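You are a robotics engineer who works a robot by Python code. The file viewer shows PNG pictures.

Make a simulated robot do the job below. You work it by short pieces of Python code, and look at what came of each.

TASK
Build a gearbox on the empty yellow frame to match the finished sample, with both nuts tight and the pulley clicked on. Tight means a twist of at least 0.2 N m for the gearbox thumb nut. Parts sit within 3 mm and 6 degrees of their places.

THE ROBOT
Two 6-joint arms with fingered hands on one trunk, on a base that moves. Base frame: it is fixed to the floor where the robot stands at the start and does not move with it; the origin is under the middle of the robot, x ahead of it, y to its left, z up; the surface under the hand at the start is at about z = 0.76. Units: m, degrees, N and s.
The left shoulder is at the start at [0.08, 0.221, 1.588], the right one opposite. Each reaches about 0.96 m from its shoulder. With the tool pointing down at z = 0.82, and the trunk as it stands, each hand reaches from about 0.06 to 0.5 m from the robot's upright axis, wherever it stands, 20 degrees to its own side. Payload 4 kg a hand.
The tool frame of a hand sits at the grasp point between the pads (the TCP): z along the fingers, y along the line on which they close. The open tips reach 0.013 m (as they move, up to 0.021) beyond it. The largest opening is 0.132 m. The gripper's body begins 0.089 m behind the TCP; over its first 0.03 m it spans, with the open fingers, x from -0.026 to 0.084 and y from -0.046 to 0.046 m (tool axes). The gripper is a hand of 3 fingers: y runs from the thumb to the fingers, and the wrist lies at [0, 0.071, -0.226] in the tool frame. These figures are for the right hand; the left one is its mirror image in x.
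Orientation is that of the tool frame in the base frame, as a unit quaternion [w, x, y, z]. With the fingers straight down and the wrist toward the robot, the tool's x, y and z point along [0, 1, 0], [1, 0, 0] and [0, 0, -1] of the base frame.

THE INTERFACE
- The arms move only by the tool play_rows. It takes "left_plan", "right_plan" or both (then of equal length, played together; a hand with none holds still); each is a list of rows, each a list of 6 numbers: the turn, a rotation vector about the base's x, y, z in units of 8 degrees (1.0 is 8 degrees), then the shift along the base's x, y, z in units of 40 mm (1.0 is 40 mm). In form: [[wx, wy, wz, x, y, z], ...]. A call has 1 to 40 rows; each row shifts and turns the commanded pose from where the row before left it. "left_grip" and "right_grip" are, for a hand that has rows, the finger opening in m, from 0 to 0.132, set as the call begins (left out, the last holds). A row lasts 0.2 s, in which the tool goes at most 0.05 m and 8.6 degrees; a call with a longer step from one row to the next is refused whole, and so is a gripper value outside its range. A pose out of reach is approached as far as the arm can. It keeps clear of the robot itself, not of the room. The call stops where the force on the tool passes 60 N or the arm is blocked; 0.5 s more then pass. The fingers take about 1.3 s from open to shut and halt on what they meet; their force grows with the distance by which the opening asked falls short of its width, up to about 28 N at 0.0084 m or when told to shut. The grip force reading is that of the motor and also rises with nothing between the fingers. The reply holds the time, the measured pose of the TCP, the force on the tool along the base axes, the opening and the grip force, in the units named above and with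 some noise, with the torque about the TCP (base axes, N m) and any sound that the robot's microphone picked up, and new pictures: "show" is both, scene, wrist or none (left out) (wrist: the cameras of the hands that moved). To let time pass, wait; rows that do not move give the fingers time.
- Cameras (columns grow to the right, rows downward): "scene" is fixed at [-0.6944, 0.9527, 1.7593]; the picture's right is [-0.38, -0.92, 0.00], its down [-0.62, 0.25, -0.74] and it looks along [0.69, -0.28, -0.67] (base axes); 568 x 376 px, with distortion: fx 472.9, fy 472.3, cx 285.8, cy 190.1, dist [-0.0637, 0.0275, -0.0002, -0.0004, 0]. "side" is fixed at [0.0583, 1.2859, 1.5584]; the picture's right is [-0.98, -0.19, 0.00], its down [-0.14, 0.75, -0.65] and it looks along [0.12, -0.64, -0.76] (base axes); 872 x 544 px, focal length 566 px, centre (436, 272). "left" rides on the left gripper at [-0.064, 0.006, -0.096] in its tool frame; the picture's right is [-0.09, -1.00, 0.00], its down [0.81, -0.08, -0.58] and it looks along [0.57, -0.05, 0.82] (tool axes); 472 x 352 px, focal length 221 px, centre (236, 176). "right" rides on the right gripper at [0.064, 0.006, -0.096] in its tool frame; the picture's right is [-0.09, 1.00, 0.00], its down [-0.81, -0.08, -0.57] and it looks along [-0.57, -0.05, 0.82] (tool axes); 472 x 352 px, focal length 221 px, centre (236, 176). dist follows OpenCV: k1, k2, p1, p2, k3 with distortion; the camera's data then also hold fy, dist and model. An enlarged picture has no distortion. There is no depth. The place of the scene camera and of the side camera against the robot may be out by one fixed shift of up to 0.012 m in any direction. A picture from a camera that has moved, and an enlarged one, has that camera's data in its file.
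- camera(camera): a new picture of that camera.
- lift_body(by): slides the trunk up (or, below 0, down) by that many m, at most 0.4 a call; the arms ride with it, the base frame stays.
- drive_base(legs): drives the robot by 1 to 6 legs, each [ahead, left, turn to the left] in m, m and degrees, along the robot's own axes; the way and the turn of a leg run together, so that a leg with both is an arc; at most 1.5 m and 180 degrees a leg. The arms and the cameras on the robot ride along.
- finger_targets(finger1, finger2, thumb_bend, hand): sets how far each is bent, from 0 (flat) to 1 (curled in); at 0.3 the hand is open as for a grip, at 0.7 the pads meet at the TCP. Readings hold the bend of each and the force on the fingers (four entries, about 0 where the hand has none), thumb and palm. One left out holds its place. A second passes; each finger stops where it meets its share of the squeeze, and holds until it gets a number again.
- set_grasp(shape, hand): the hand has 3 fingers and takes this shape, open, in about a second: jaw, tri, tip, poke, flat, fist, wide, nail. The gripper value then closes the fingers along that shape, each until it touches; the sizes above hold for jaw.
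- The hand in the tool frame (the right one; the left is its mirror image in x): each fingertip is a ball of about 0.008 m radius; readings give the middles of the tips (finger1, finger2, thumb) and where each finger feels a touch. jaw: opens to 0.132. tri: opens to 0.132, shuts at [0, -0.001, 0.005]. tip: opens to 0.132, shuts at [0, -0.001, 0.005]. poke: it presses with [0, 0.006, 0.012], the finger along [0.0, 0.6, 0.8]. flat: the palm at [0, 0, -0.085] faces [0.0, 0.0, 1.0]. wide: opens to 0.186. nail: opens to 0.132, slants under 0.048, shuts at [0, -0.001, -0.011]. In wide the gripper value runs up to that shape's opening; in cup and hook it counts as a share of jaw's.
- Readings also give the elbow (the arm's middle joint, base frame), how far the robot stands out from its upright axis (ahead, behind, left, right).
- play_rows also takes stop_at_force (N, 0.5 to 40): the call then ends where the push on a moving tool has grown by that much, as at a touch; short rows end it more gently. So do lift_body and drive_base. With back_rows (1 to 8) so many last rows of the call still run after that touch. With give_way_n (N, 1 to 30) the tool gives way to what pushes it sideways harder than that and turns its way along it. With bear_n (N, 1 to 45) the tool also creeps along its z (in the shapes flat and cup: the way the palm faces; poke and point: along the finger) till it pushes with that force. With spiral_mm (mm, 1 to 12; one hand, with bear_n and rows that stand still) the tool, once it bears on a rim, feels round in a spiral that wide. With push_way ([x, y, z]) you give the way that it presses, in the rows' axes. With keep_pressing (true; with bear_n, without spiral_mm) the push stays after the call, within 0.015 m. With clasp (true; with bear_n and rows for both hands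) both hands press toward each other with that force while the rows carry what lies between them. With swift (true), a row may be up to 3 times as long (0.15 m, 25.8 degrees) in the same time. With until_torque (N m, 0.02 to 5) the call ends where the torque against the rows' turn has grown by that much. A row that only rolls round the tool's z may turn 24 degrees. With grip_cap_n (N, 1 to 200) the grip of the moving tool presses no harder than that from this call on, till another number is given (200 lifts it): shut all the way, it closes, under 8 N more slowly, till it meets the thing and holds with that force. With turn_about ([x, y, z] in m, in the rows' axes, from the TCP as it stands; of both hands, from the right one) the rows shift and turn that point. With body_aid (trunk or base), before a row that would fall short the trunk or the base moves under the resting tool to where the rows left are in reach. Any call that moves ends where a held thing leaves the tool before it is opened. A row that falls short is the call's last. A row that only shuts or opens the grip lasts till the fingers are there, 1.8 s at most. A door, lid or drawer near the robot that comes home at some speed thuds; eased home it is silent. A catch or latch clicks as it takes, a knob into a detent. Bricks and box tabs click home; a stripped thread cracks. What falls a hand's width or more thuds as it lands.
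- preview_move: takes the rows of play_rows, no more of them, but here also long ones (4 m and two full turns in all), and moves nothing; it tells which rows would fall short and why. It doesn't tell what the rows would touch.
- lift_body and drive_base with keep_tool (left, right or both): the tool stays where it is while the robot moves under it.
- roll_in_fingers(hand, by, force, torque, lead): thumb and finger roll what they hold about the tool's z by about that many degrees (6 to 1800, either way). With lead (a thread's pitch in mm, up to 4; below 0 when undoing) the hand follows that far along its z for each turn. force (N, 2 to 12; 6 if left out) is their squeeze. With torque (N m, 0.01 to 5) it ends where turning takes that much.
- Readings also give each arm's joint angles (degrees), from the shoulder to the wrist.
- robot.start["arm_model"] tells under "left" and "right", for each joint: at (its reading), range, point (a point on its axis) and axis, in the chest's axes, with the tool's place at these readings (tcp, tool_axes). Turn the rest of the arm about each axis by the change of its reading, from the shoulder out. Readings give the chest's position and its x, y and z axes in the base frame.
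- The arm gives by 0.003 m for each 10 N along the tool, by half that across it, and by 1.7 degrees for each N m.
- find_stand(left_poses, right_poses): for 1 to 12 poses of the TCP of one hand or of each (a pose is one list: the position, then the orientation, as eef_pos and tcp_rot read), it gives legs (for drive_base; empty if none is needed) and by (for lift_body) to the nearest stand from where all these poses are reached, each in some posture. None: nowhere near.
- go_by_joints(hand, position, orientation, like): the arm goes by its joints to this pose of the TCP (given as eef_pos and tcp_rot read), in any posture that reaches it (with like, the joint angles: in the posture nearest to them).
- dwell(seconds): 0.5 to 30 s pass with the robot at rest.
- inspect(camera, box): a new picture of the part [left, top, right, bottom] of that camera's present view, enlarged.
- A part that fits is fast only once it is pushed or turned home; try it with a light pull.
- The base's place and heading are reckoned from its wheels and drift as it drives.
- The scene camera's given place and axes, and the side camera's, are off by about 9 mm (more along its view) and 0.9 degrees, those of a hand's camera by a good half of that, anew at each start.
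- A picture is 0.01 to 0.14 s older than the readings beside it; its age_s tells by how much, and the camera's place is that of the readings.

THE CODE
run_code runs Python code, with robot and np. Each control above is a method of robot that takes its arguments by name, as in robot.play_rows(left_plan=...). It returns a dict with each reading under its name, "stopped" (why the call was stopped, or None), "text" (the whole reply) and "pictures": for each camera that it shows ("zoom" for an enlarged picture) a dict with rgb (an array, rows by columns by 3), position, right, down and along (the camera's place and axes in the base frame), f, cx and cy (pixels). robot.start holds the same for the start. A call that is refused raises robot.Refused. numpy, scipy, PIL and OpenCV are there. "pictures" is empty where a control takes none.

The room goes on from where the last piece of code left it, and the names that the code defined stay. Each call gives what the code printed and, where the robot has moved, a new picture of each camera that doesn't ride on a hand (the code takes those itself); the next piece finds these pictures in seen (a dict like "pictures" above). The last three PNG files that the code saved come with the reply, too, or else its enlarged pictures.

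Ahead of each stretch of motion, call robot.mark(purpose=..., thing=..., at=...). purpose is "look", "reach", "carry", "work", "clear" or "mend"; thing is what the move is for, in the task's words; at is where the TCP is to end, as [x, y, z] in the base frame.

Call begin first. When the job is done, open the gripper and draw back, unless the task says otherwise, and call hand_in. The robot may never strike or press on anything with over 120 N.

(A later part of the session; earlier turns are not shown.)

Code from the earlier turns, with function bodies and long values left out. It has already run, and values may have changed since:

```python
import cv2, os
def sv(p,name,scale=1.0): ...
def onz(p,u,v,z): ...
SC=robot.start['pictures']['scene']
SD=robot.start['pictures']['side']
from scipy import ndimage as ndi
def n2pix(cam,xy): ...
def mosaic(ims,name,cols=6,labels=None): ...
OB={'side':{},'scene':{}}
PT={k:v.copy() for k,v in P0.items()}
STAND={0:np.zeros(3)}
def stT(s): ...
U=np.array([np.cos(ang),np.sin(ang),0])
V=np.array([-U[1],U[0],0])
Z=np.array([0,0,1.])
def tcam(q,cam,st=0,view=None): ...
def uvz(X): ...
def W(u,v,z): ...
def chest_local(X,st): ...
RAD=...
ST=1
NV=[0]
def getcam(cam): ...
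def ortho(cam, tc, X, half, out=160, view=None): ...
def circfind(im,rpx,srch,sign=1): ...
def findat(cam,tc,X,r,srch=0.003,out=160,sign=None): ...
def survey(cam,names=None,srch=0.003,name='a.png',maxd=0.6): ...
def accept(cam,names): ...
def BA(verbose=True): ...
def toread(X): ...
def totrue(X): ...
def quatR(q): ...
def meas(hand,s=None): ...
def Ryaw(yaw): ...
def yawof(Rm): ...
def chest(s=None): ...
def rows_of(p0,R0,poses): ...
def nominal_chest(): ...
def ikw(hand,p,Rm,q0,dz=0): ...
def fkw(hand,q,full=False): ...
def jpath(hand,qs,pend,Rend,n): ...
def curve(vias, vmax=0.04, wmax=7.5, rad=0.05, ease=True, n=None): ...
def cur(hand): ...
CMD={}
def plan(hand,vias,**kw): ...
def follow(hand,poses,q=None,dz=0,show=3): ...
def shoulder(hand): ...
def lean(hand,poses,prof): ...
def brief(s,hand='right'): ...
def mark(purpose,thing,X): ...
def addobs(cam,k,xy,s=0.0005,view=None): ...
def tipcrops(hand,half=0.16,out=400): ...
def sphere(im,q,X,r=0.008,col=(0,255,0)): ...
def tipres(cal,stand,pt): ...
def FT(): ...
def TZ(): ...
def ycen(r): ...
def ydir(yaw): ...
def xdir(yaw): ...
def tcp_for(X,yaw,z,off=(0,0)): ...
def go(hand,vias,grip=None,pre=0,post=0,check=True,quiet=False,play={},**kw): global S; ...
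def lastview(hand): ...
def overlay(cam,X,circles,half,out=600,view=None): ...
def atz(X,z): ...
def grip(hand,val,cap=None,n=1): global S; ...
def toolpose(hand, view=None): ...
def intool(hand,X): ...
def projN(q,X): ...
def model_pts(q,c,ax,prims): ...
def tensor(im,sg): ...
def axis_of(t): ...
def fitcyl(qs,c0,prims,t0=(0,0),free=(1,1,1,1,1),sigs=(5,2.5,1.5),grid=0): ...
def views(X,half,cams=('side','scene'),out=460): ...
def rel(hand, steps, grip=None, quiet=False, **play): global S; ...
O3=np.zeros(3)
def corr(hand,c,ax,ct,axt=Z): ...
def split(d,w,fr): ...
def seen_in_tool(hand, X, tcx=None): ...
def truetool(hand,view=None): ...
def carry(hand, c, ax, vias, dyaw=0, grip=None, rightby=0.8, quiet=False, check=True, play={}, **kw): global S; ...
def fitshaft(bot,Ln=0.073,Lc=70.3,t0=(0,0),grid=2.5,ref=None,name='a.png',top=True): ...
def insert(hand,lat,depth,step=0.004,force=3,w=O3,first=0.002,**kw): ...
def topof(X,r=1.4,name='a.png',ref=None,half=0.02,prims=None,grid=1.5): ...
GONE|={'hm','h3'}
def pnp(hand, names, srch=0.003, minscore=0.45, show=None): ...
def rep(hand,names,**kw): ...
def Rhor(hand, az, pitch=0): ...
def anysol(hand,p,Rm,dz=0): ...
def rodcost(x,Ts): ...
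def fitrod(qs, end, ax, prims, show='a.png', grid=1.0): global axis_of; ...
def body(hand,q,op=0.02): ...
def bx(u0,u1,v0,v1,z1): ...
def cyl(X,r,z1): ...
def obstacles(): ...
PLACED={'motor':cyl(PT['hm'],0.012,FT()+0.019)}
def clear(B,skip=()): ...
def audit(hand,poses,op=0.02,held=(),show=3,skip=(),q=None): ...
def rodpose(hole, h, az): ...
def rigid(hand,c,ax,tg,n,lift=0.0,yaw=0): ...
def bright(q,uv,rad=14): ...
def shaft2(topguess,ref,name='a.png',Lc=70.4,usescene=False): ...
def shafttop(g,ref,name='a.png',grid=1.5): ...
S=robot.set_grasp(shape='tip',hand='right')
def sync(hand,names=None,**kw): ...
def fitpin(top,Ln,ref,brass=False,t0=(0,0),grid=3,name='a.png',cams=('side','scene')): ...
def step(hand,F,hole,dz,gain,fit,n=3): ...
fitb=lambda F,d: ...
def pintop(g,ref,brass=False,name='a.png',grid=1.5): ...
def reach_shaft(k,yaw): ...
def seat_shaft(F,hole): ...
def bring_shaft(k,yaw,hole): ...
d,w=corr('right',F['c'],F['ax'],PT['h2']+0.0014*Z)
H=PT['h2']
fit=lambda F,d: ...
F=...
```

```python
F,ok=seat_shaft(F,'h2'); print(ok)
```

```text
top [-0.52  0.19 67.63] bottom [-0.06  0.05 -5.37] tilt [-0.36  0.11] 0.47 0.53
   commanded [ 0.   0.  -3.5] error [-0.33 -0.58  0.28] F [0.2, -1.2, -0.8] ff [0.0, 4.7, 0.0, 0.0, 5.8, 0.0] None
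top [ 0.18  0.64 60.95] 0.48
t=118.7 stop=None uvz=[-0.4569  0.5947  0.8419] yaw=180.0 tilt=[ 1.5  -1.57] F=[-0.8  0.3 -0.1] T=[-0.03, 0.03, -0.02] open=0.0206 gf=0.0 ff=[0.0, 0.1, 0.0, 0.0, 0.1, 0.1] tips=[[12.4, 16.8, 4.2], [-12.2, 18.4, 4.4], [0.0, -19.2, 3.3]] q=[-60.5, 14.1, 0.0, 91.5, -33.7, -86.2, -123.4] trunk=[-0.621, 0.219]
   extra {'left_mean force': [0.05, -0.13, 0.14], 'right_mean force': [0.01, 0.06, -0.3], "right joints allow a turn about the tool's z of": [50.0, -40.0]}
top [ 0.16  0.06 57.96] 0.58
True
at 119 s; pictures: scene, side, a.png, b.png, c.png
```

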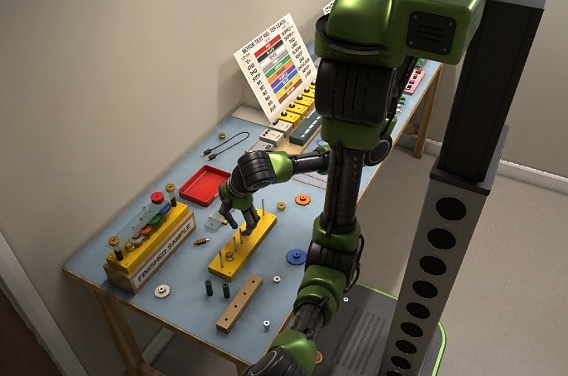

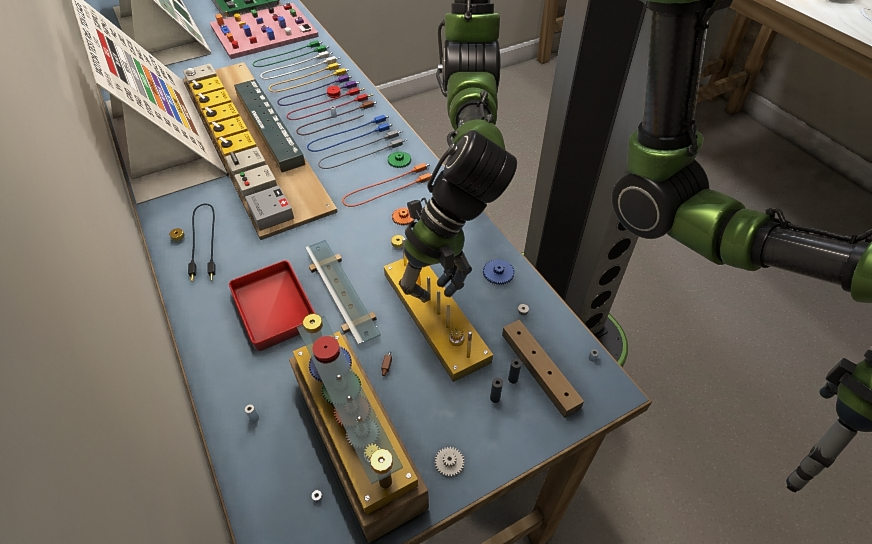

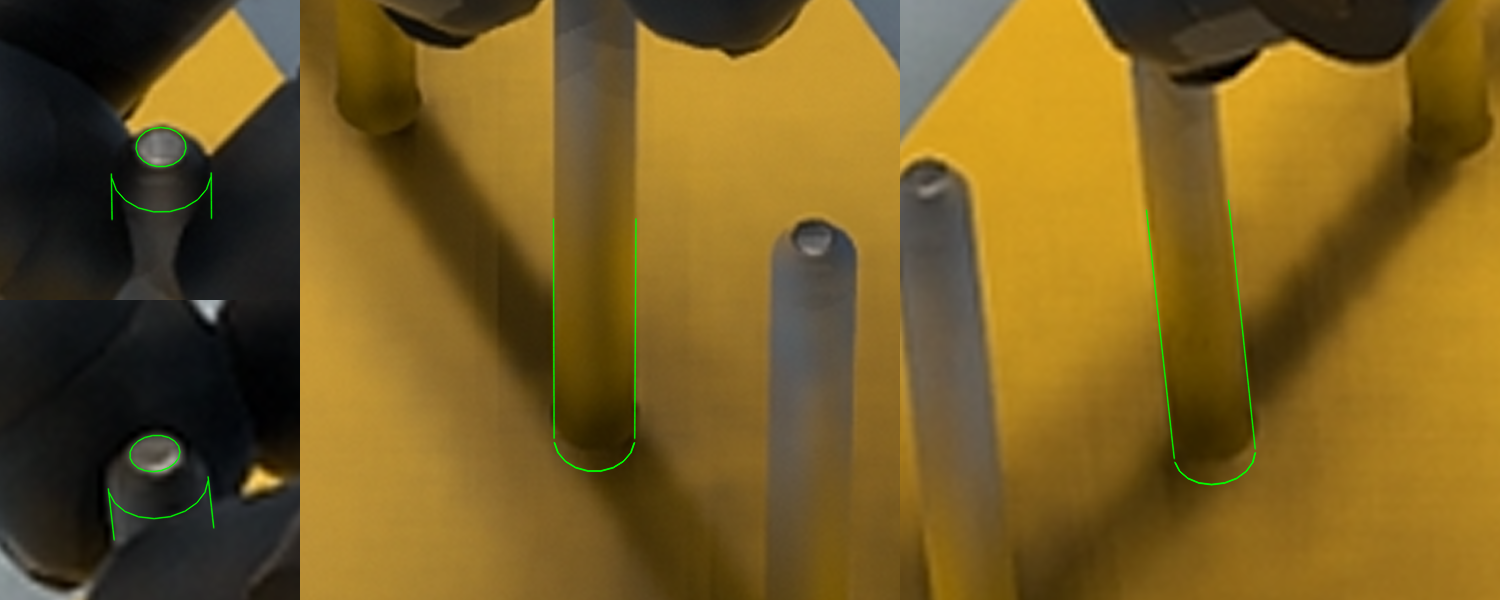

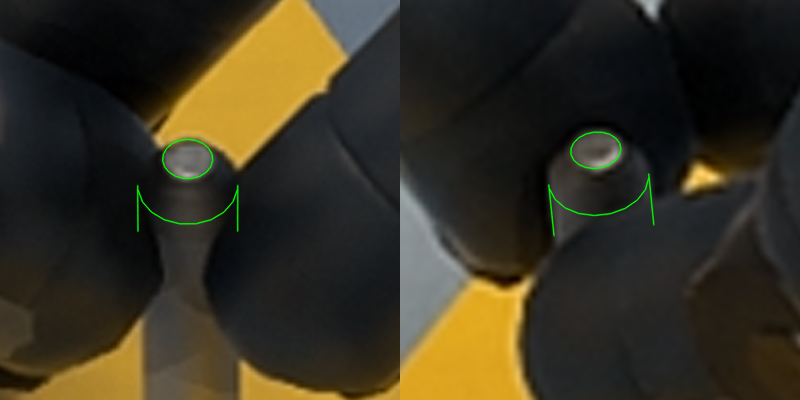

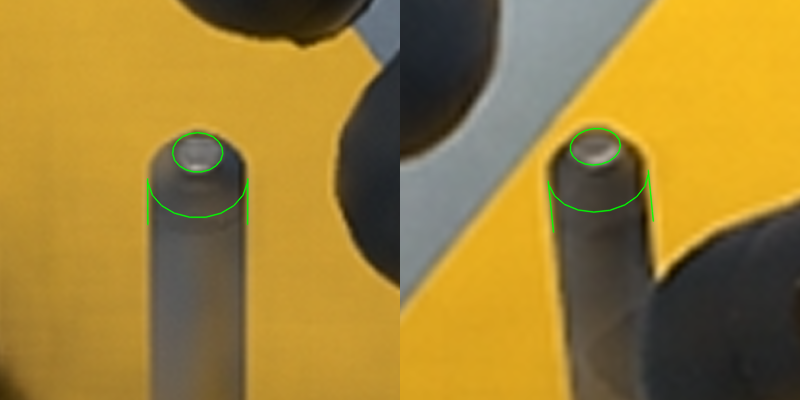

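```python
def dims(k,r0,h0,cams=('side','scene'),ri=3.25):
    qs=views(PT[k]-h0/2000*Z,max(0.012,h0/1400,r0/750),cams,out=330); Ts=[tensor(q['rgb'],1.5) for q in qs]
    def sc_(c,prims):
        tot=[]
        for q,(A,sat) in zip(qs,Ts):
            P=np.vstack(model_pts(q,c,Z,prims)); g=np.sqrt(ndi.map_coordinates(A[...,0]+A[...,2],[P[:,1]-.5,P[:,0]-.5],order=1)); tot.append((g/(g+sat)).mean())
        return np.mean(tot)
    r=max(np.arange(r0-1.2,r0+1.2,0.05),key=lambda r:sc_(PT[k],[('circ',0,r)])); h=max(np.arange(h0-4,h0+3,0.1),key=lambda h:sc_(PT[k],[('front',-h,r)]))
    ims=[]
    for q in qs:
        im=q['rgb'].copy()
        for p_ in model_pts(q,PT[k],Z,[('circ',0,r),('front',-h,r)]): cv2.polylines(im,[((p_-.5)*16).astype(np.int32)],False,(0,255,0),1,cv2.LINE_AA,4)
        ims.append(im)
    print(k,uvz(PT[k]),'r',round(r,2),'visible h',round(h,1),'top over TZ',round((PT[k][2]-TZ())*1000,1)); return ims
sd=tcam(SD,'side');sc=tcam(SC,'scene')
PT['sp3']=onz(sd,*n2pix('side',OB['side']['sp3']),TZ()+0.0108)
ims=dims('sp2',6.8,16.5)+dims('sp5',6.8,24)+dims('sp4',6.8,31.5,('side',))+dims('sp3',6.8,9,('side',))+dims('collar',9,7)+dims('pil1',8,48)+dims('pulley',17,12)
mosaic(ims,'a.png',4)
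```

```text
sp2 [-0.6447  0.4082  0.7795] r 6.5 visible h 17.4 top over TZ 18.6
sp5 [0.1825 0.5207 0.787 ] r 6.4 visible h 24.9 top over TZ 26.1
sp4 [-0.4842  0.9182  0.7947] r 6.5 visible h 32.4 top over TZ 33.8
sp3 [-0.639   0.8775  0.7717] r 6.55 visible h 9.6 top over TZ 10.8
collar [-0.512   0.4528  0.77  ] r 9.0 visible h 7.9 top over TZ 9.1
pil1 [-0.6149  0.5419  0.8108] r 8.0 visible h 48.6 top over TZ 49.9
pulley [0.2713 0.4852 0.775 ] r 17.0 visible h 12.7 top over TZ 14.0
at 119 s; pictures: a.png
```

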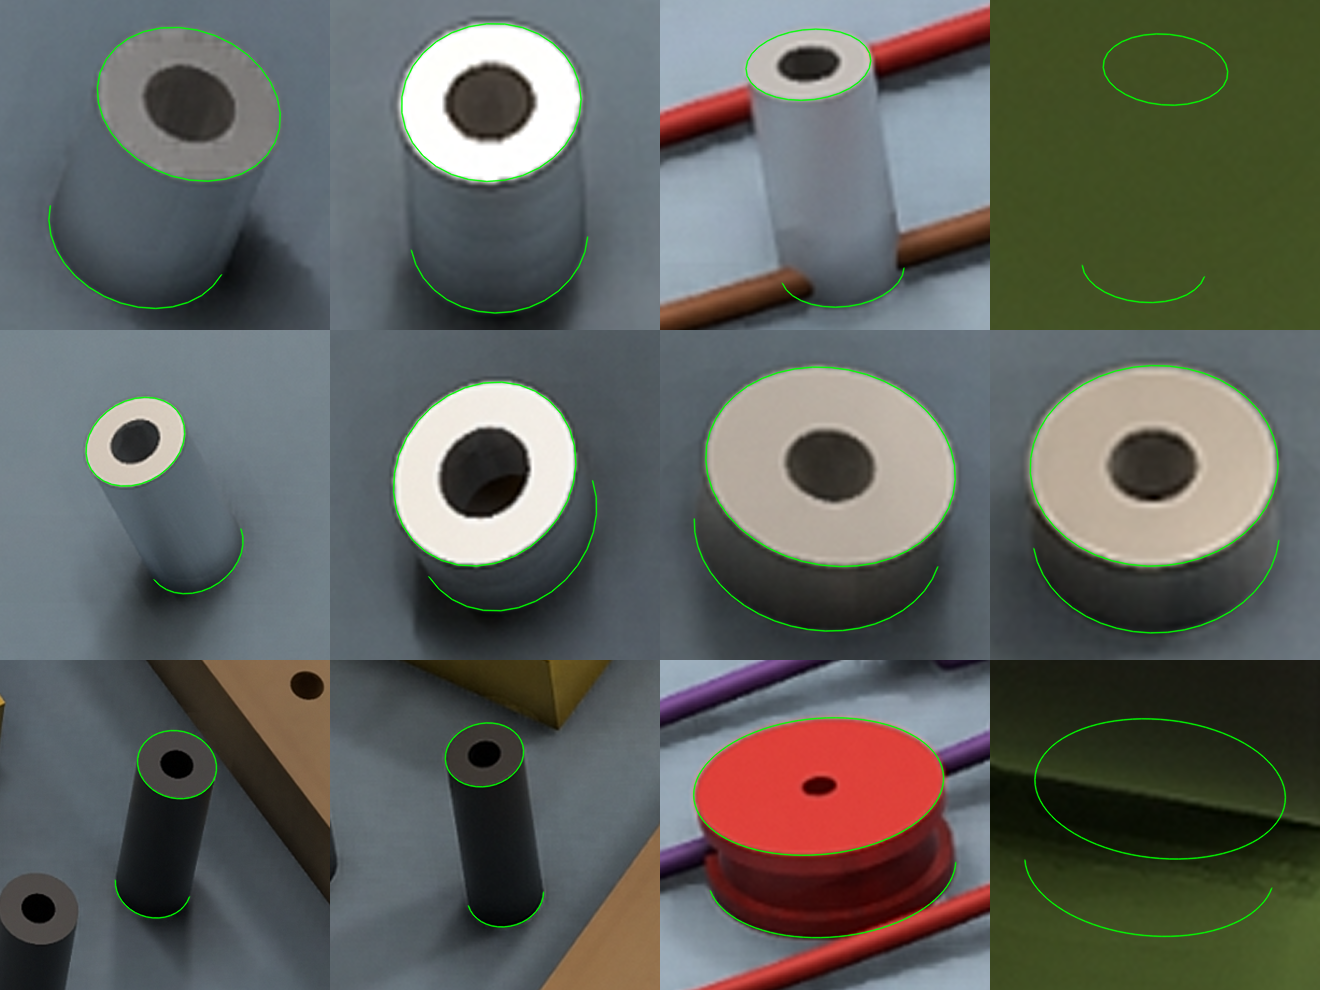

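```python
def lift(by,**kw):
    global S
    S=robot.lift_body(by=by,**kw)
    for h in('left','right'):
        if CMD.get(h) and kw.get('keep_tool') not in(h,'both'): CMD[h]=(CMD[h][0]+by*Z,CMD[h][1])
    print('lift',by,S['stopped'],S['trunk travel left (down, up)'])
YS=95; P=tcp_for(PT['sp5'],YS,TZ()+0.0235,(0,0.003))
CMD0=CMD['right']; CMD['right']=(CMD0[0]+0.07*Z,CMD0[1])
poses=plan('right',[(W(-0.15,0.66,0.905),140),(atz(P,0.87),YS),(P+0.012*Z,YS),(P,YS)],rad=[0.15,0.04,0.004],vmax=0.045); CMD['right']=CMD0
follow('right',poses,dz=0.07)
for yaw in(170,185,200):
    for z in(0.775,0.87): print(yaw,z,ikw('left',toread(atz(PT['sp2'],z)),Ryaw(yaw),[50,-10,0,110,30,-90,130],0.07))
```

```text
0 [-0.436  0.597  0.912] 177 [ -59   13    0   93  -34  -87 -123] 0.0
3 [-0.311  0.624  0.909] 161 [ -47    2    0  105  -36  -91 -120] 0.0
6 [-0.185  0.639  0.904] 144 [ -31   -6    0  113  -37  -91 -120] 0.0
9 [-0.06   0.62   0.895] 128 [ -13  -13    0  119  -36  -88 -120] 0.0
12 [0.059 0.573 0.883] 112 [  10  -19    0  121  -34  -81 -123] 0.0
15 [0.174 0.526 0.864] 97 [  35  -17    0  117  -31  -73 -130] 0.0
18 [0.185 0.521 0.784] 95 [  38  -16    0  102  -33  -61 -123] 0.0
170 0.775 (array([ 75.2826, -31.0919,   0.    , 110.7726,  40.5607, -79.3098,  86.8739]), 0.0)
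170 0.87 (array([ 75.2055, -33.4758,   0.    , 128.0417,  39.7115, -90.6679,  96.5488]), 0.0)
185 0.775 (array([ 73.8127, -33.7406,   0.    , 112.0636,  40.2856, -67.7264,  98.76  ]), 0.0)
185 0.87 (array([ 73.7287, -36.534 ,   0.    , 129.4672,  37.5203, -79.0721, 108.3876]), 0.0)
200 0.775 (array([ 70.0569, -36.0741,   0.    , 113.0855,  36.8738, -55.1708, 114.1065]), 0.0)
200 0.87 (array([ 69.9684, -39.2646,   0.    , 130.6046,  32.3175, -66.9462, 123.472 ]), 0.0)
at 119 s; pictures: none, as the robot has not moved
```

```python
mark('clear','steel shaft',totrue(CMD['right'][0])+0.07*Z)
lift(0.07)
mark('reach','26 mm spacer',P)
go('right',[(W(-0.15,0.66,0.905),140),(atz(P,0.87),YS),(P+0.012*Z,YS),(P,YS)],rad=[0.15,0.04,0.004],vmax=0.045,grip=0.026,post=1)
def inhand(hand,k,r=None,show=('side','scene'),srch=0.004,half=0.03):
    # where the top of part k is in the tool frame, from the hand picture alone
    tc=getcam(hand); NV[0]+=1; f=findat(hand,tc,PT[k],r or RAD[k],srch); e=intool(hand,f['X'])*1000
    print(k,'in tool',e.round(2),'score',round(f['score'],2),'off',(f['off']*1000).round(2))
    qs=views(PT[k]-0.005*Z,half,tuple(show)+(hand,),out=420); im=np.zeros((420,160,3),np.uint8); im[:160]=f['im']; sv(np.hstack([q['rgb'] for q in qs]+[im]),'b.png'); return e/1000
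e=inhand('right','sp5')
```

```text
lift 0.07 None [-0.691, 0.149]
20 rows; off target mm [ 0.2  1.6 -0.7]
t=125.1 stop=None uvz=[0.1856 0.5225 0.7837] yaw=95.3 tilt=[ 0.19 -0.18] F=[0.2 0.2 0.7] T=[0.01, -0.01, 0.03] open=0.0255 gf=0.0 ff=[0.1, 0.0, 0.1, 0.1, 0.0, 0.0] tips=[[11.2, 19.9, 5.1], [-11.6, 20.7, 5.7], [0.3, -22.5, 3.7]] q=[37.8, -15.7, 0.0, 102.4, -32.7, -61.2, -123.4] trunk=[-0.691, 0.149]
   extra {"right joints allow a turn about the tool's z of": [90.0, -30.0]}
sp5 in tool [ 1.85  3.52 -2.8 ] score 0.52 off [-0.04  0.3 ]
at 125 s; pictures: scene, side, b.png
```

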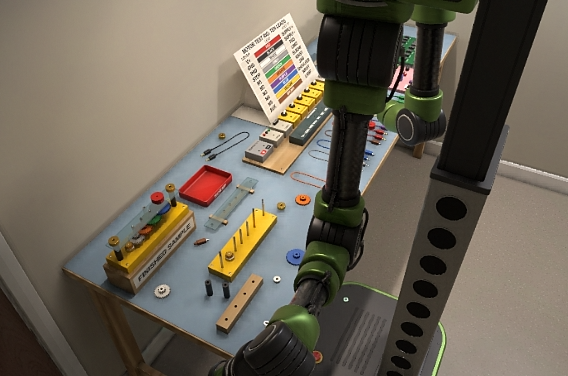

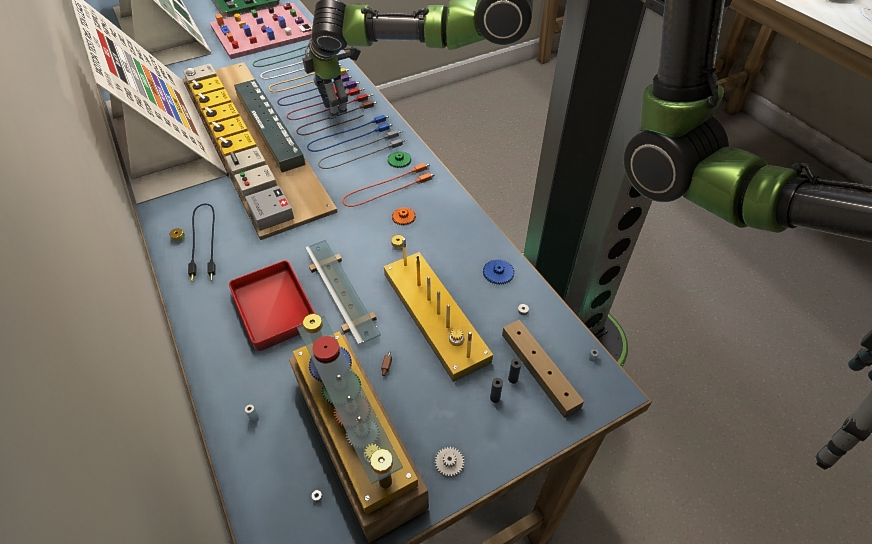

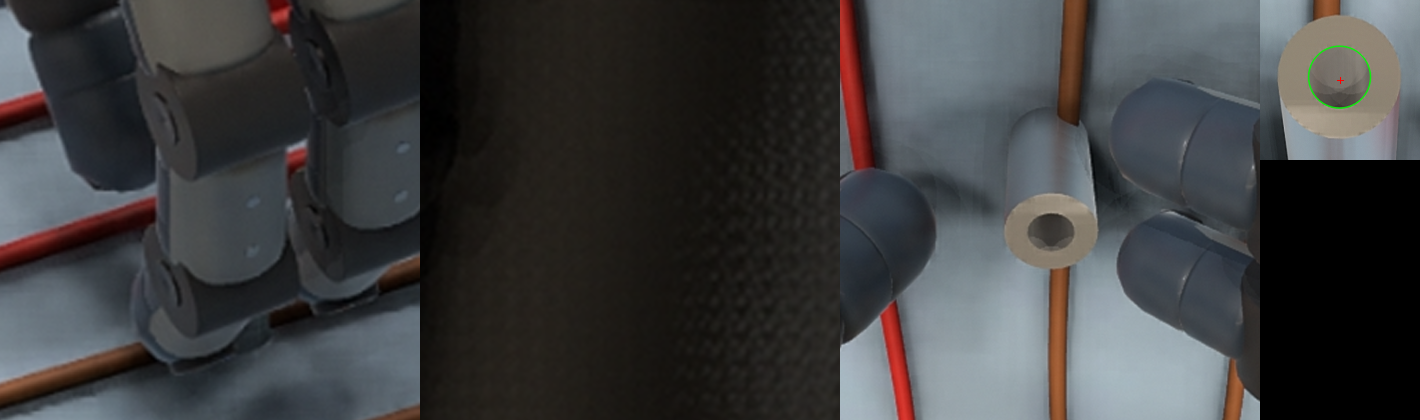

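```python
def center(hand,e,want=(0,0.003),gain=0.75,dz=0):
    Rt=stT(STAND[ST])[0]@CMD[hand][1]; d=Rt@np.array([e[0]-want[0],e[1]-want[1],0])*gain; d[2]=dz; rel(hand,[(d,O3)],quiet=True)
center('right',e)
e=inhand('right','sp5',show=())
grip('right',0.0,5)
e=inhand('right','sp5',show=('side',))
```

```text
sp5 in tool [ 0.78  3.84 -3.37] score 0.51 off [ 0.12 -0.62]
t=127.4 stop=None uvz=[0.1854 0.5218 0.7839] yaw=95.3 tilt=[ 0.19 -0.18] F=[ 0.5 -0.   0.7] T=[0.03, 0.02, 0.01] open=0.002 gf=3.7 ff=[3.6, 1.5, 0.0, 0.1, 3.1, 0.0] tips=[[11.8, 11.2, 4.8], [-11.7, 4.6, 4.1], [0.3, -8.1, 3.4]] q=[38.0, -15.9, 0.0, 102.4, -32.6, -61.1, -123.6] trunk=[-0.691, 0.149]
   extra {'left_mean force': [0.01, 0.14, 0.08], 'right_mean force': [-0.06, -0.01, -0.04], 'right_touch': [[0.0071, 0.0066, 0.0031], [-0.0052, 0.0045, 0.004], [0.001, -0.0005, 0.0046]], "right joints allow a turn about the tool's z of": [90.0, -30.0]}
sp5 in tool [ 1.7   5.33 -3.39] score 0.19 off [-1.37 -1.78]
at 127 s; pictures: scene, side, b.png
```

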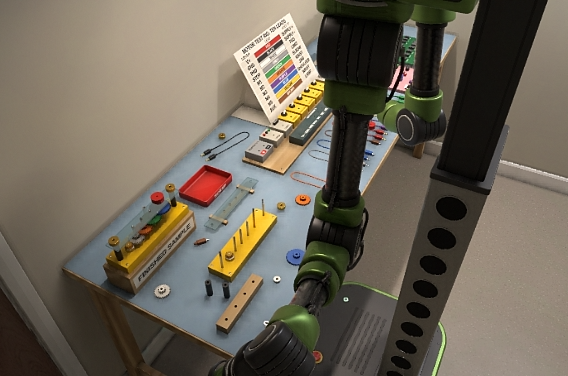

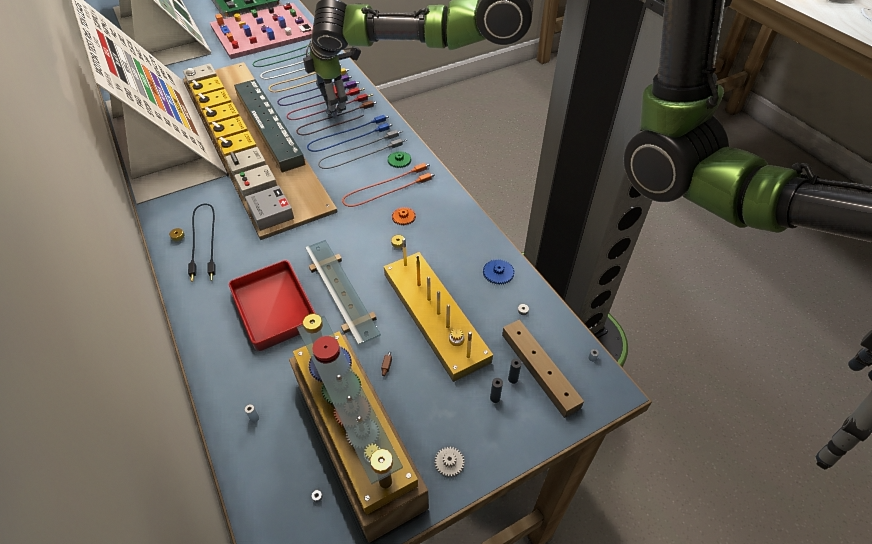

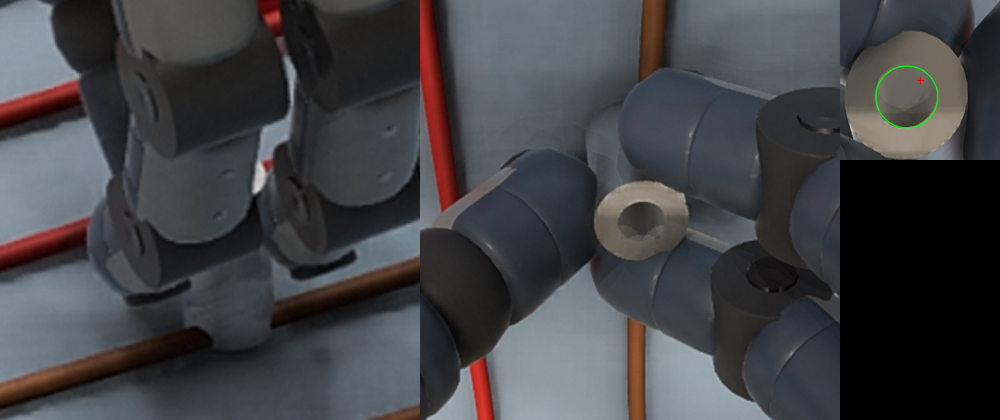

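```python
GONE.add('sp5')
TOP={'h1':PT['h1']+np.array([0,0,0.0579])+0.00015*U-0.00019*V,'h2':PT['h2']+0.058*Z+0.00016*U,'h3':PT['h3']+0.0578*Z-0.0001*V,'h4':PT['h4']+0.0741*Z-0.0002*U+0.0002*V}
def fitring(top,h,ro,ref,cams=('side','scene'),t0=(0,0),grid=2.5,name='a.png',ri=3.25,half=None):
    qs=views(top-h/2000*Z,half or max(0.016,h/1300),cams,out=460)
    F=fitcyl(qs,top,[('circ',0,ri),('circ',0,ro)],t0=t0,free=(1,1,1,0,0),sigs=(4,2),grid=grid)
    F=fitcyl(qs,F['c'],[('circ',0,ri),('circ',0,ro),('sil',-max(1,h-18),-h,ro),('front',-h,ro),('front',-h,ro)],t0=t0,free=(0,0,0,1,1),sigs=(4,2),grid=4)
    F=fitcyl(qs,F['c'],[('circ',0,ri),('circ',0,ro),('sil',-max(1,h-18),-h,ro),('front',-h,ro)],t0=F['tilt'],sigs=(1.5,))
    bot=F['c']-h/1000*F['ax']; print('top',(uvz(F['c']-ref)*1000).round(2),'bottom',(uvz(bot-ref)*1000).round(2),'tilt',F['tilt'].round(2),round(F['score'],2))
    sv(np.hstack(F['ims']),name); return dict(top=F['c'],c=bot,ax=F['ax'],tilt=F['tilt'])
def held_pt(hand,e): p,Rm=CMD[hand]; return totrue(p+Rm@np.array(e))
foot=held_pt('right',[0.001,0.0053,-0.0033])-0.026*Z; tg=TOP['h3']+0.005*Z
mark('carry','26 mm spacer',tg+0.023*Z)
rel('right',[(0.005*Z,O3),(0.01*Z,O3)]); foot=foot+0.015*Z
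carry('right',foot,Z+1e-9*U,[(atz(foot,0.85),0),(W(-0.13,0.66,0.875),45),(tg+0.025*Z-0.0*U,85),(tg,85)],rad=[0.04,0.15,0.02],vmax=0.04)
F=fitring(tg+0.026*Z,26,6.5,TOP['h3'])
```

```text
t=128.3 stop=None uvz=[0.1855 0.5213 0.7991] yaw=95.3 tilt=[ 0.19 -0.18] F=[ 0.4  0.5 -0.1] T=[-0.01, 0.02, 0.02] open=0.0025 gf=3.7 ff=[3.1, 1.1, 0.0, 0.0, 2.4, 0.0] tips=[[11.8, 11.2, 4.8], [-11.3, 5.6, 3.4], [0.3, -8.1, 3.4]] q=[37.9, -16.3, 0.0, 105.3, -32.0, -63.1, -125.0] trunk=[-0.691, 0.149]
   extra {'right_touch': [[0.0062, 0.0073, 0.0044], [-0.0046, 0.0063, 0.004], [0.0007, -0.0007, 0.004]], "right joints allow a turn about the tool's z of": [80.0, -30.0]}
20 rows; off target mm [-0.7  2.7 -2.2]
t=132.7 stop=None uvz=[-0.43    0.5994  0.8702] yaw=180.2 tilt=[0.1  0.05] F=[0.1 0.6 0.4] T=[0.01, -0.02, -0.01] open=0.0015 gf=3.1 ff=[3.3, 1.2, 0.0, 0.0, 2.4, 0.0] tips=[[11.8, 11.2, 4.8], [-12.4, 5.8, 5.8], [0.3, -8.1, 3.4]] q=[-58.7, 9.0, 0.0, 91.0, -34.2, -78.6, -120.8] trunk=[-0.691, 0.149]
   extra {'right_touch': [[0.0068, 0.007, 0.0046], [-0.0052, 0.0063, 0.0051], [0.0002, -0.0018, 0.0037]], "right joints allow a turn about the tool's z of": [60.0, -40.0]}
top [-0.97  1.93 29.38] bottom [0.12 3.75 3.47] tilt [-2.4  -4.01] 0.32
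at 133 s; pictures: scene, side, a.png
```

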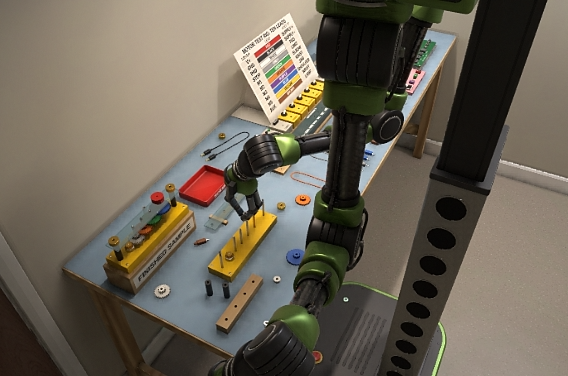

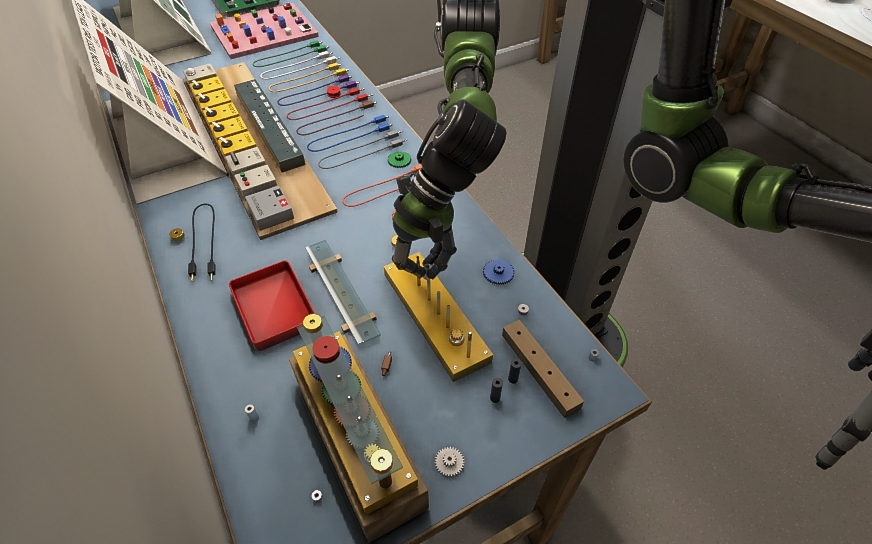

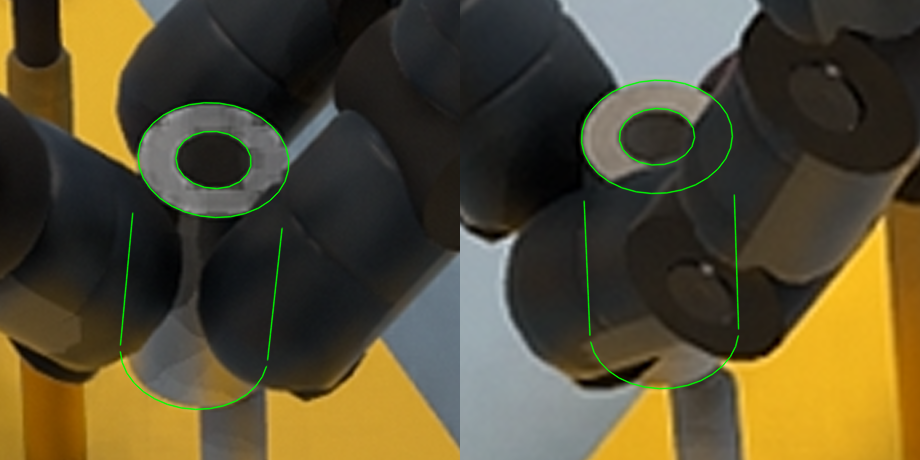

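```python
def square(hand,F,tg,fr=(0.45,0.35,0.2,0)):
    d,w=corr(hand,F['c'],F['ax'],tg); rel(hand,split(d,w,fr),quiet=True)
square('right',F,TOP['h3']+0.0015*Z)
F=fitring(TOP['h3']+0.0275*Z,26,6.5,TOP['h3'],grid=1.5); brief(S)
```

```text
top [ 1.22 -0.65 28.89] bottom [ 1.28 -0.88  2.89] tilt [-0.12  0.5 ] 0.34
t=133.8 stop=None uvz=[-0.4284  0.5966  0.8689] yaw=180.4 tilt=[-2.24 -3.84] F=[ 0.1 -0.2 -0.3] T=[-0.01, 0.0, -0.02] open=0.0019 gf=3.6 ff=[3.5, 1.2, 0.0, 0.1, 2.4, 0.1] tips=[[11.8, 11.2, 4.8], [-12.4, 5.8, 5.8], [0.3, -8.1, 3.4]] q=[-56.5, 8.7, 0.0, 92.0, -29.0, -78.6, -122.5] trunk=[-0.691, 0.149]
   extra {'right_touch': [[0.0078, 0.0071, 0.0052], [-0.0048, 0.0058, 0.0055], [0.0011, 0.0002, 0.0042]], "right joints allow a turn about the tool's z of": [60.0, -40.0]}
at 134 s; pictures: scene, side, a.png
```

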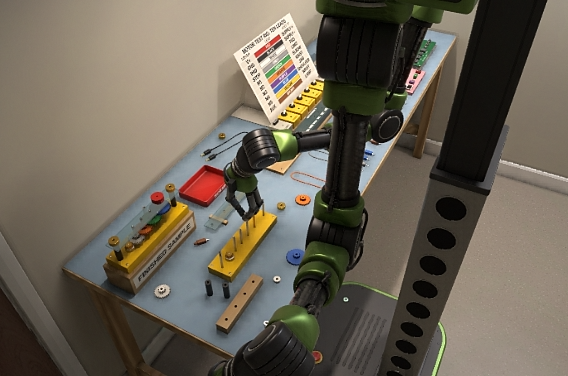

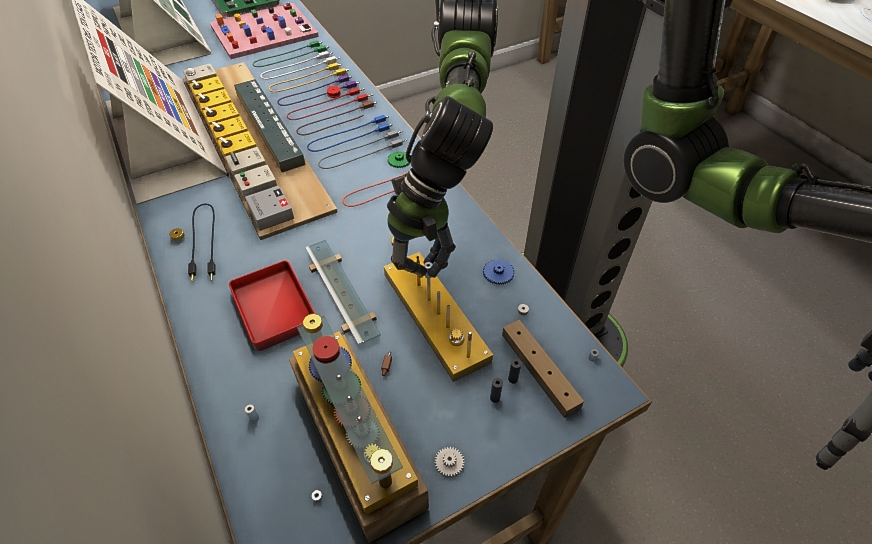

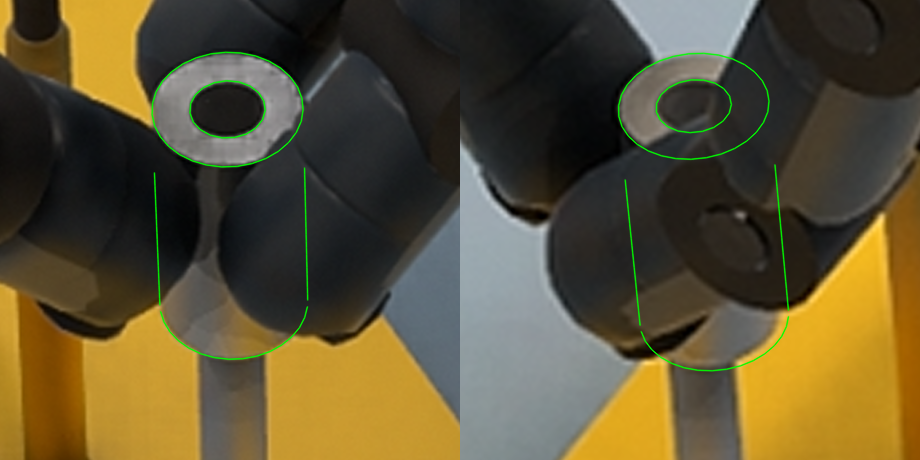

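```python
def enter(hand,F,tip,fit,gain=0.6,tol=0.0012):
    # short checked steps until the part is over the shaft's tip
    for it in range(6):
        h=(F['c']-tip)[2]; off=np.linalg.norm((F['c']-tip)[:2])
        if h<-0.0018: return F,True
        if S[hand+'_force'][2]>1.6 or np.abs(F['tilt']).max()>3.5: print('check'); return F,False
        if off>tol and h>0.0013: F=step(hand,F,tip,h-0.0007,gain,fit,n=2)
        elif off>tol+0.0003 and h>-0.0003: F=step(hand,F,tip,0.0003,gain,fit,n=1)
        else: F=step(hand,F,tip,h+0.003,gain*0.85,fit,n=3)
    return F,False
fit=lambda F,d: fitring(F['top']+d,26,6.5,TOP['h3'],t0=F['tilt'],grid=1.5)
F,ok=enter('right',F,TOP['h3'],fit); print(ok)
```

```text
top [-0.09 -0.06 26.98] bottom [-0.19 -0.41  0.99] tilt [0.23 0.76] 0.34
   commanded [-0.77  0.53 -2.19] error [-0.54  0.06  0.28] F [0.0, 0.2, 0.2] ff [3.4, 1.2, 0.0, 0.0, 2.4, 0.0] None
top [-0.63  1.2  22.94] bottom [-0.34  0.24 -3.04] tilt [-0.63  2.11] 0.34
   commanded [ 0.1   0.21 -3.99] error [-0.64  1.05 -0.06] F [-0.3, 0.3, 0.0] ff [3.0, 1.1, 0.0, 0.0, 2.1, 0.0] None
True
at 136 s; pictures: scene, side, a.png
```

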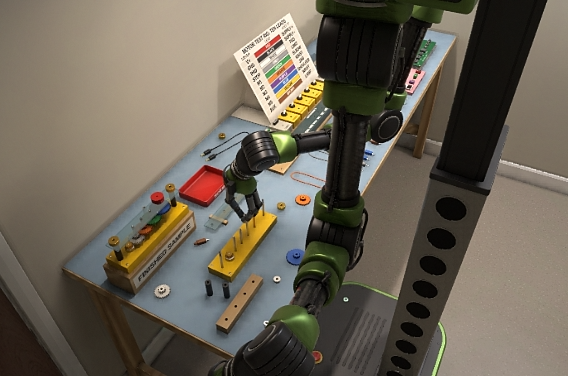

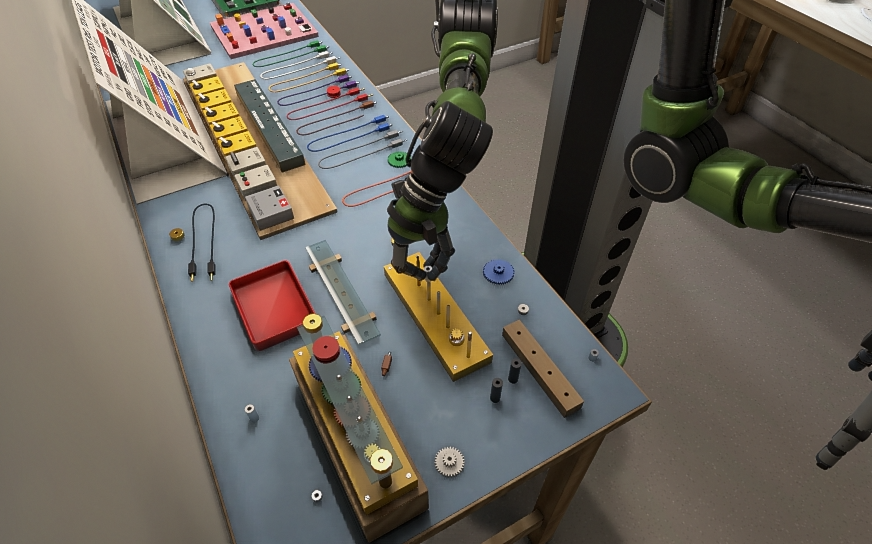

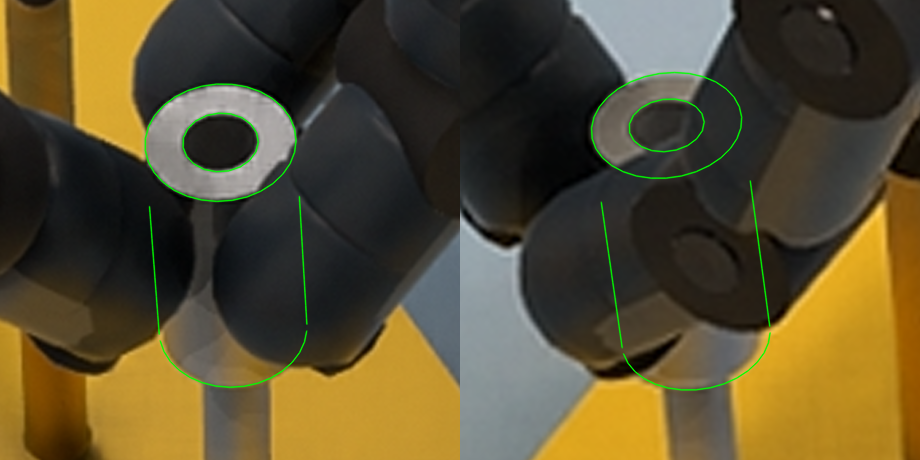

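```python
def slide(hand,F,zfinal,thing,force=4,gap=0.0015,lat=O3):
    dz=F['c'][2]-zfinal-gap; n=max(2,int(np.ceil(dz/0.005)))
    mark('carry',thing,totrue(CMD[hand][0])-dz*Z)
    rel(hand,[(lat*(i==0)-dz/n*Z,O3) for i in range(n)],stop_at_force=force)
slide('right',F,FT(),'26 mm spacer',lat=0.0003*U-0.0005*V)
if not S['stopped']:
    mark('clear','26 mm spacer',totrue(CMD['right'][0])); grip('right',0.024)
F=fitring(PT['h3']+0.026*Z,26,6.5,PT['h3'],grid=1)
```

```text
t=138.5 stop=None uvz=[-0.4289  0.5985  0.8103] yaw=180.2 tilt=[-2.24 -3.84] F=[ 0.  -0.4  1.5] T=[0.02, 0.03, -0.02] open=0.0005 gf=3.9 ff=[3.2, 1.3, 0.0, 0.1, 1.9, 0.0] tips=[[12.5, 10.2, 5.0], [-12.4, 5.8, 5.8], [-0.3, -9.2, 3.3]] q=[-56.4, 9.1, 0.0, 81.6, -30.4, -69.9, -117.4] trunk=[-0.691, 0.149]
   extra {'right_touch': [[0.0061, 0.0071, 0.0052], [-0.0044, 0.0053, 0.0039], [0.0015, -0.002, 0.0037]], "right joints allow a turn about the tool's z of": [90.0, -40.0]}
t=139.9 stop=None uvz=[-0.4292  0.5985  0.8104] yaw=180.2 tilt=[-2.24 -3.84] F=[-0.  -1.3 -0.3] T=[0.01, 0.0, -0.01] open=0.0248 gf=0.0 ff=[0.0, 0.0, 0.1, 0.0, 0.0, 0.1] tips=[[11.9, 21.0, 5.4], [-12.2, 20.1, 5.0], [0.0, -21.4, 4.1]] q=[-56.4, 9.1, 0.0, 81.6, -30.4, -69.9, -117.4] trunk=[-0.691, 0.149]
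   extra {'left_mean force': [0.14, -0.09, -0.05], 'right_mean force': [-0.04, 0.05, 0.15], "right joints allow a turn about the tool's z of": [90.0, -40.0]}
top [-0.01 -0.06 25.47] bottom [ 0.62 -0.08 -0.52] tilt [-1.37  0.06] 0.45
at 140 s; pictures: scene, side, a.png
```

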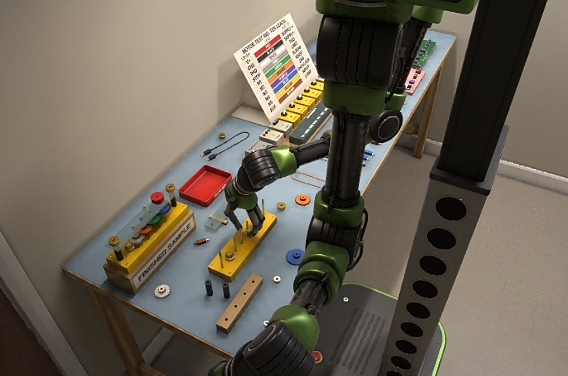

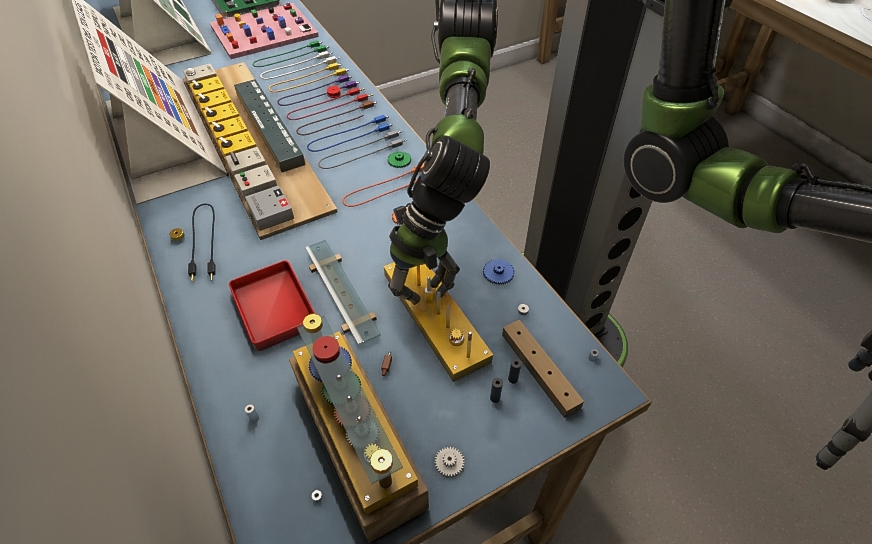

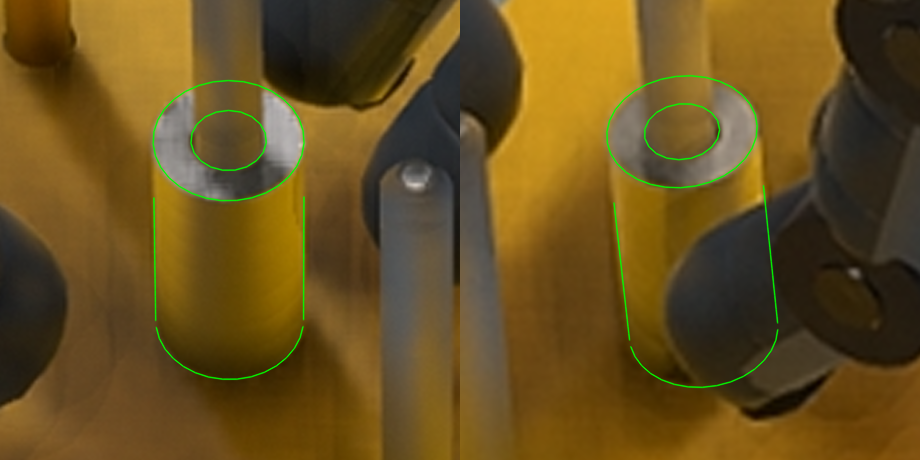

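```python
PLACED['spc3']=cyl(PT['h3'],0.0065,FT()+0.026)
def blocked(hand,q,X,op=0.004):
    B=body(hand,q,op); _,_,pts=fkw(hand,q,True); B+=[(totrue(pts[1]+(pts[3]-pts[1])*t),0.05) for t in(0,.2,.4,.6,.8)]; out=[]
    for c in(sd,sc):
        d=c['position']-X; d/=np.linalg.norm(d); m=min(((np.linalg.norm(np.cross(P-X,d))-r,i) for i,(P,r) in enumerate(B) if (P-X)@d>0)); out.append((round(m[0]*1000),m[1]))
    return out
for hole,zt in(('h2',0.018),('h1',0.011),('h4',0.03)):
  for yaw in(100,115,130,145,160):
    P=tcp_for(TOP[hole],yaw,TOP[hole][2]+zt,(0,0.004)); q,e=ikw('left',toread(P),Ryaw(yaw),[0,-10,0,110,30,-80,130])
    Pl=atz(P,FT()+zt-0.003); q2,e2=ikw('left',toread(Pl),Ryaw(yaw),q)
    print(hole,yaw,q.round(),round(e,3),'top',blocked('left',q,TOP[hole]+zt*Z),'foot',blocked('left',q,TOP[hole]+0.002*Z),'low',round(e2,3),clear(body('left',q2,0.022),skip=('frame','sh'+hole[1])))
```

```text
h2 100 [  7. -14.   0. 114.  40. -96.  99.] 0.0 top [(0, 7), (-8, 6)] foot [(-4, 4), (-10, 3)] low 0.0 (-6, 'sh1', 4)
h2 115 [  6. -17.   0. 117.  38. -86. 111.] 0.0 top [(3, 1), (-8, 6)] foot [(-6, 1), (-5, 3)] low 0.0 (-6, 'sh1', 4)
h2 130 [  4. -20.   0. 118.  33. -76. 124.] 0.0 top [(3, 1), (-3, 7)] foot [(-6, 1), (-2, 4)] low 0.0 (0, 'sh1', 4)
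h2 145 [  1. -21.   0. 120.  25. -67. 140.] 0.0 top [(-4, 16), (-12, 7)] foot [(-4, 1), (-9, 4)] low 0.0 (2, 'sh1', 1)
h2 160 [ -2. -23.   0. 121.  13. -60. 160.] 0.0 top [(-1, 16), (-3, 7)] foot [(-1, 1), (-6, 4)] low 0.0 (6, 'sh1', 1)
h1 100 [ 13. -14.   0. 113.  41. -99.  94.] 0.0 top [(2, 7), (-7, 6)] foot [(-1, 1), (-7, 3)] low 0.0 (-6, 'motor', 1)
h1 115 [ 12. -16.   0. 115.  39. -89. 105.] 0.0 top [(4, 1), (-9, 6)] foot [(-2, 1), (-6, 6)] low 0.0 (-9, 'motor', 1)
h1 130 [ 11. -19.   0. 117.  35. -79. 118.] 0.0 top [(4, 1), (-3, 7)] foot [(-2, 1), (-1, 4)] low 0.0 (-9, 'motor', 1)
h1 145 [  9. -21.   0. 118.  29. -69. 133.] 0.0 top [(-8, 16), (-12, 7)] foot [(-4, 16), (-8, 7)] low 0.0 (-9, 'motor', 1)
h1 160 [  5. -23.   0. 119.  18. -61. 151.] 0.0 top [(-2, 16), (-4, 7)] foot [(0, 1), (-6, 4)] low 0.0 (-5, 'motor', 1)
h4 100 [ -7. -14.   0. 119.  38. -91. 113.] 0.0 top [(-2, 7), (-8, 6)] foot [(-1, 4), (0, 3)] low 0.0 (-9, 'sh3', 4)
h4 115 [ -9. -16.   0. 121.  33. -81. 125.] 0.0 top [(3, 1), (-6, 6)] foot [(-1, 1), (3, 3)] low 0.0 (-10, 'sh3', 4)
h4 130 [-11. -18.   0. 122.  25. -73. 140.] 0.0 top [(3, 1), (-4, 7)] foot [(-2, 1), (4, 4)] low 0.0 (-1, 'sh3', 4)
h4 145 [-15. -20.   0. 123.  14. -66. 158.] 0.0 top [(3, 1), (-9, 7)] foot [(-1, 1), (0, 4)] low 0.0 (3, 'spc3', 1)
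h4 160 [-19. -20.   0. 124.   1. -64. 172.] 0.035 top [(6, 16), (-10, 7)] foot [(-3, 1), (-1, 4)] low 0.033 (-5, 'spc3', 1)
at 140 s; pictures: none, as the robot has not moved
```

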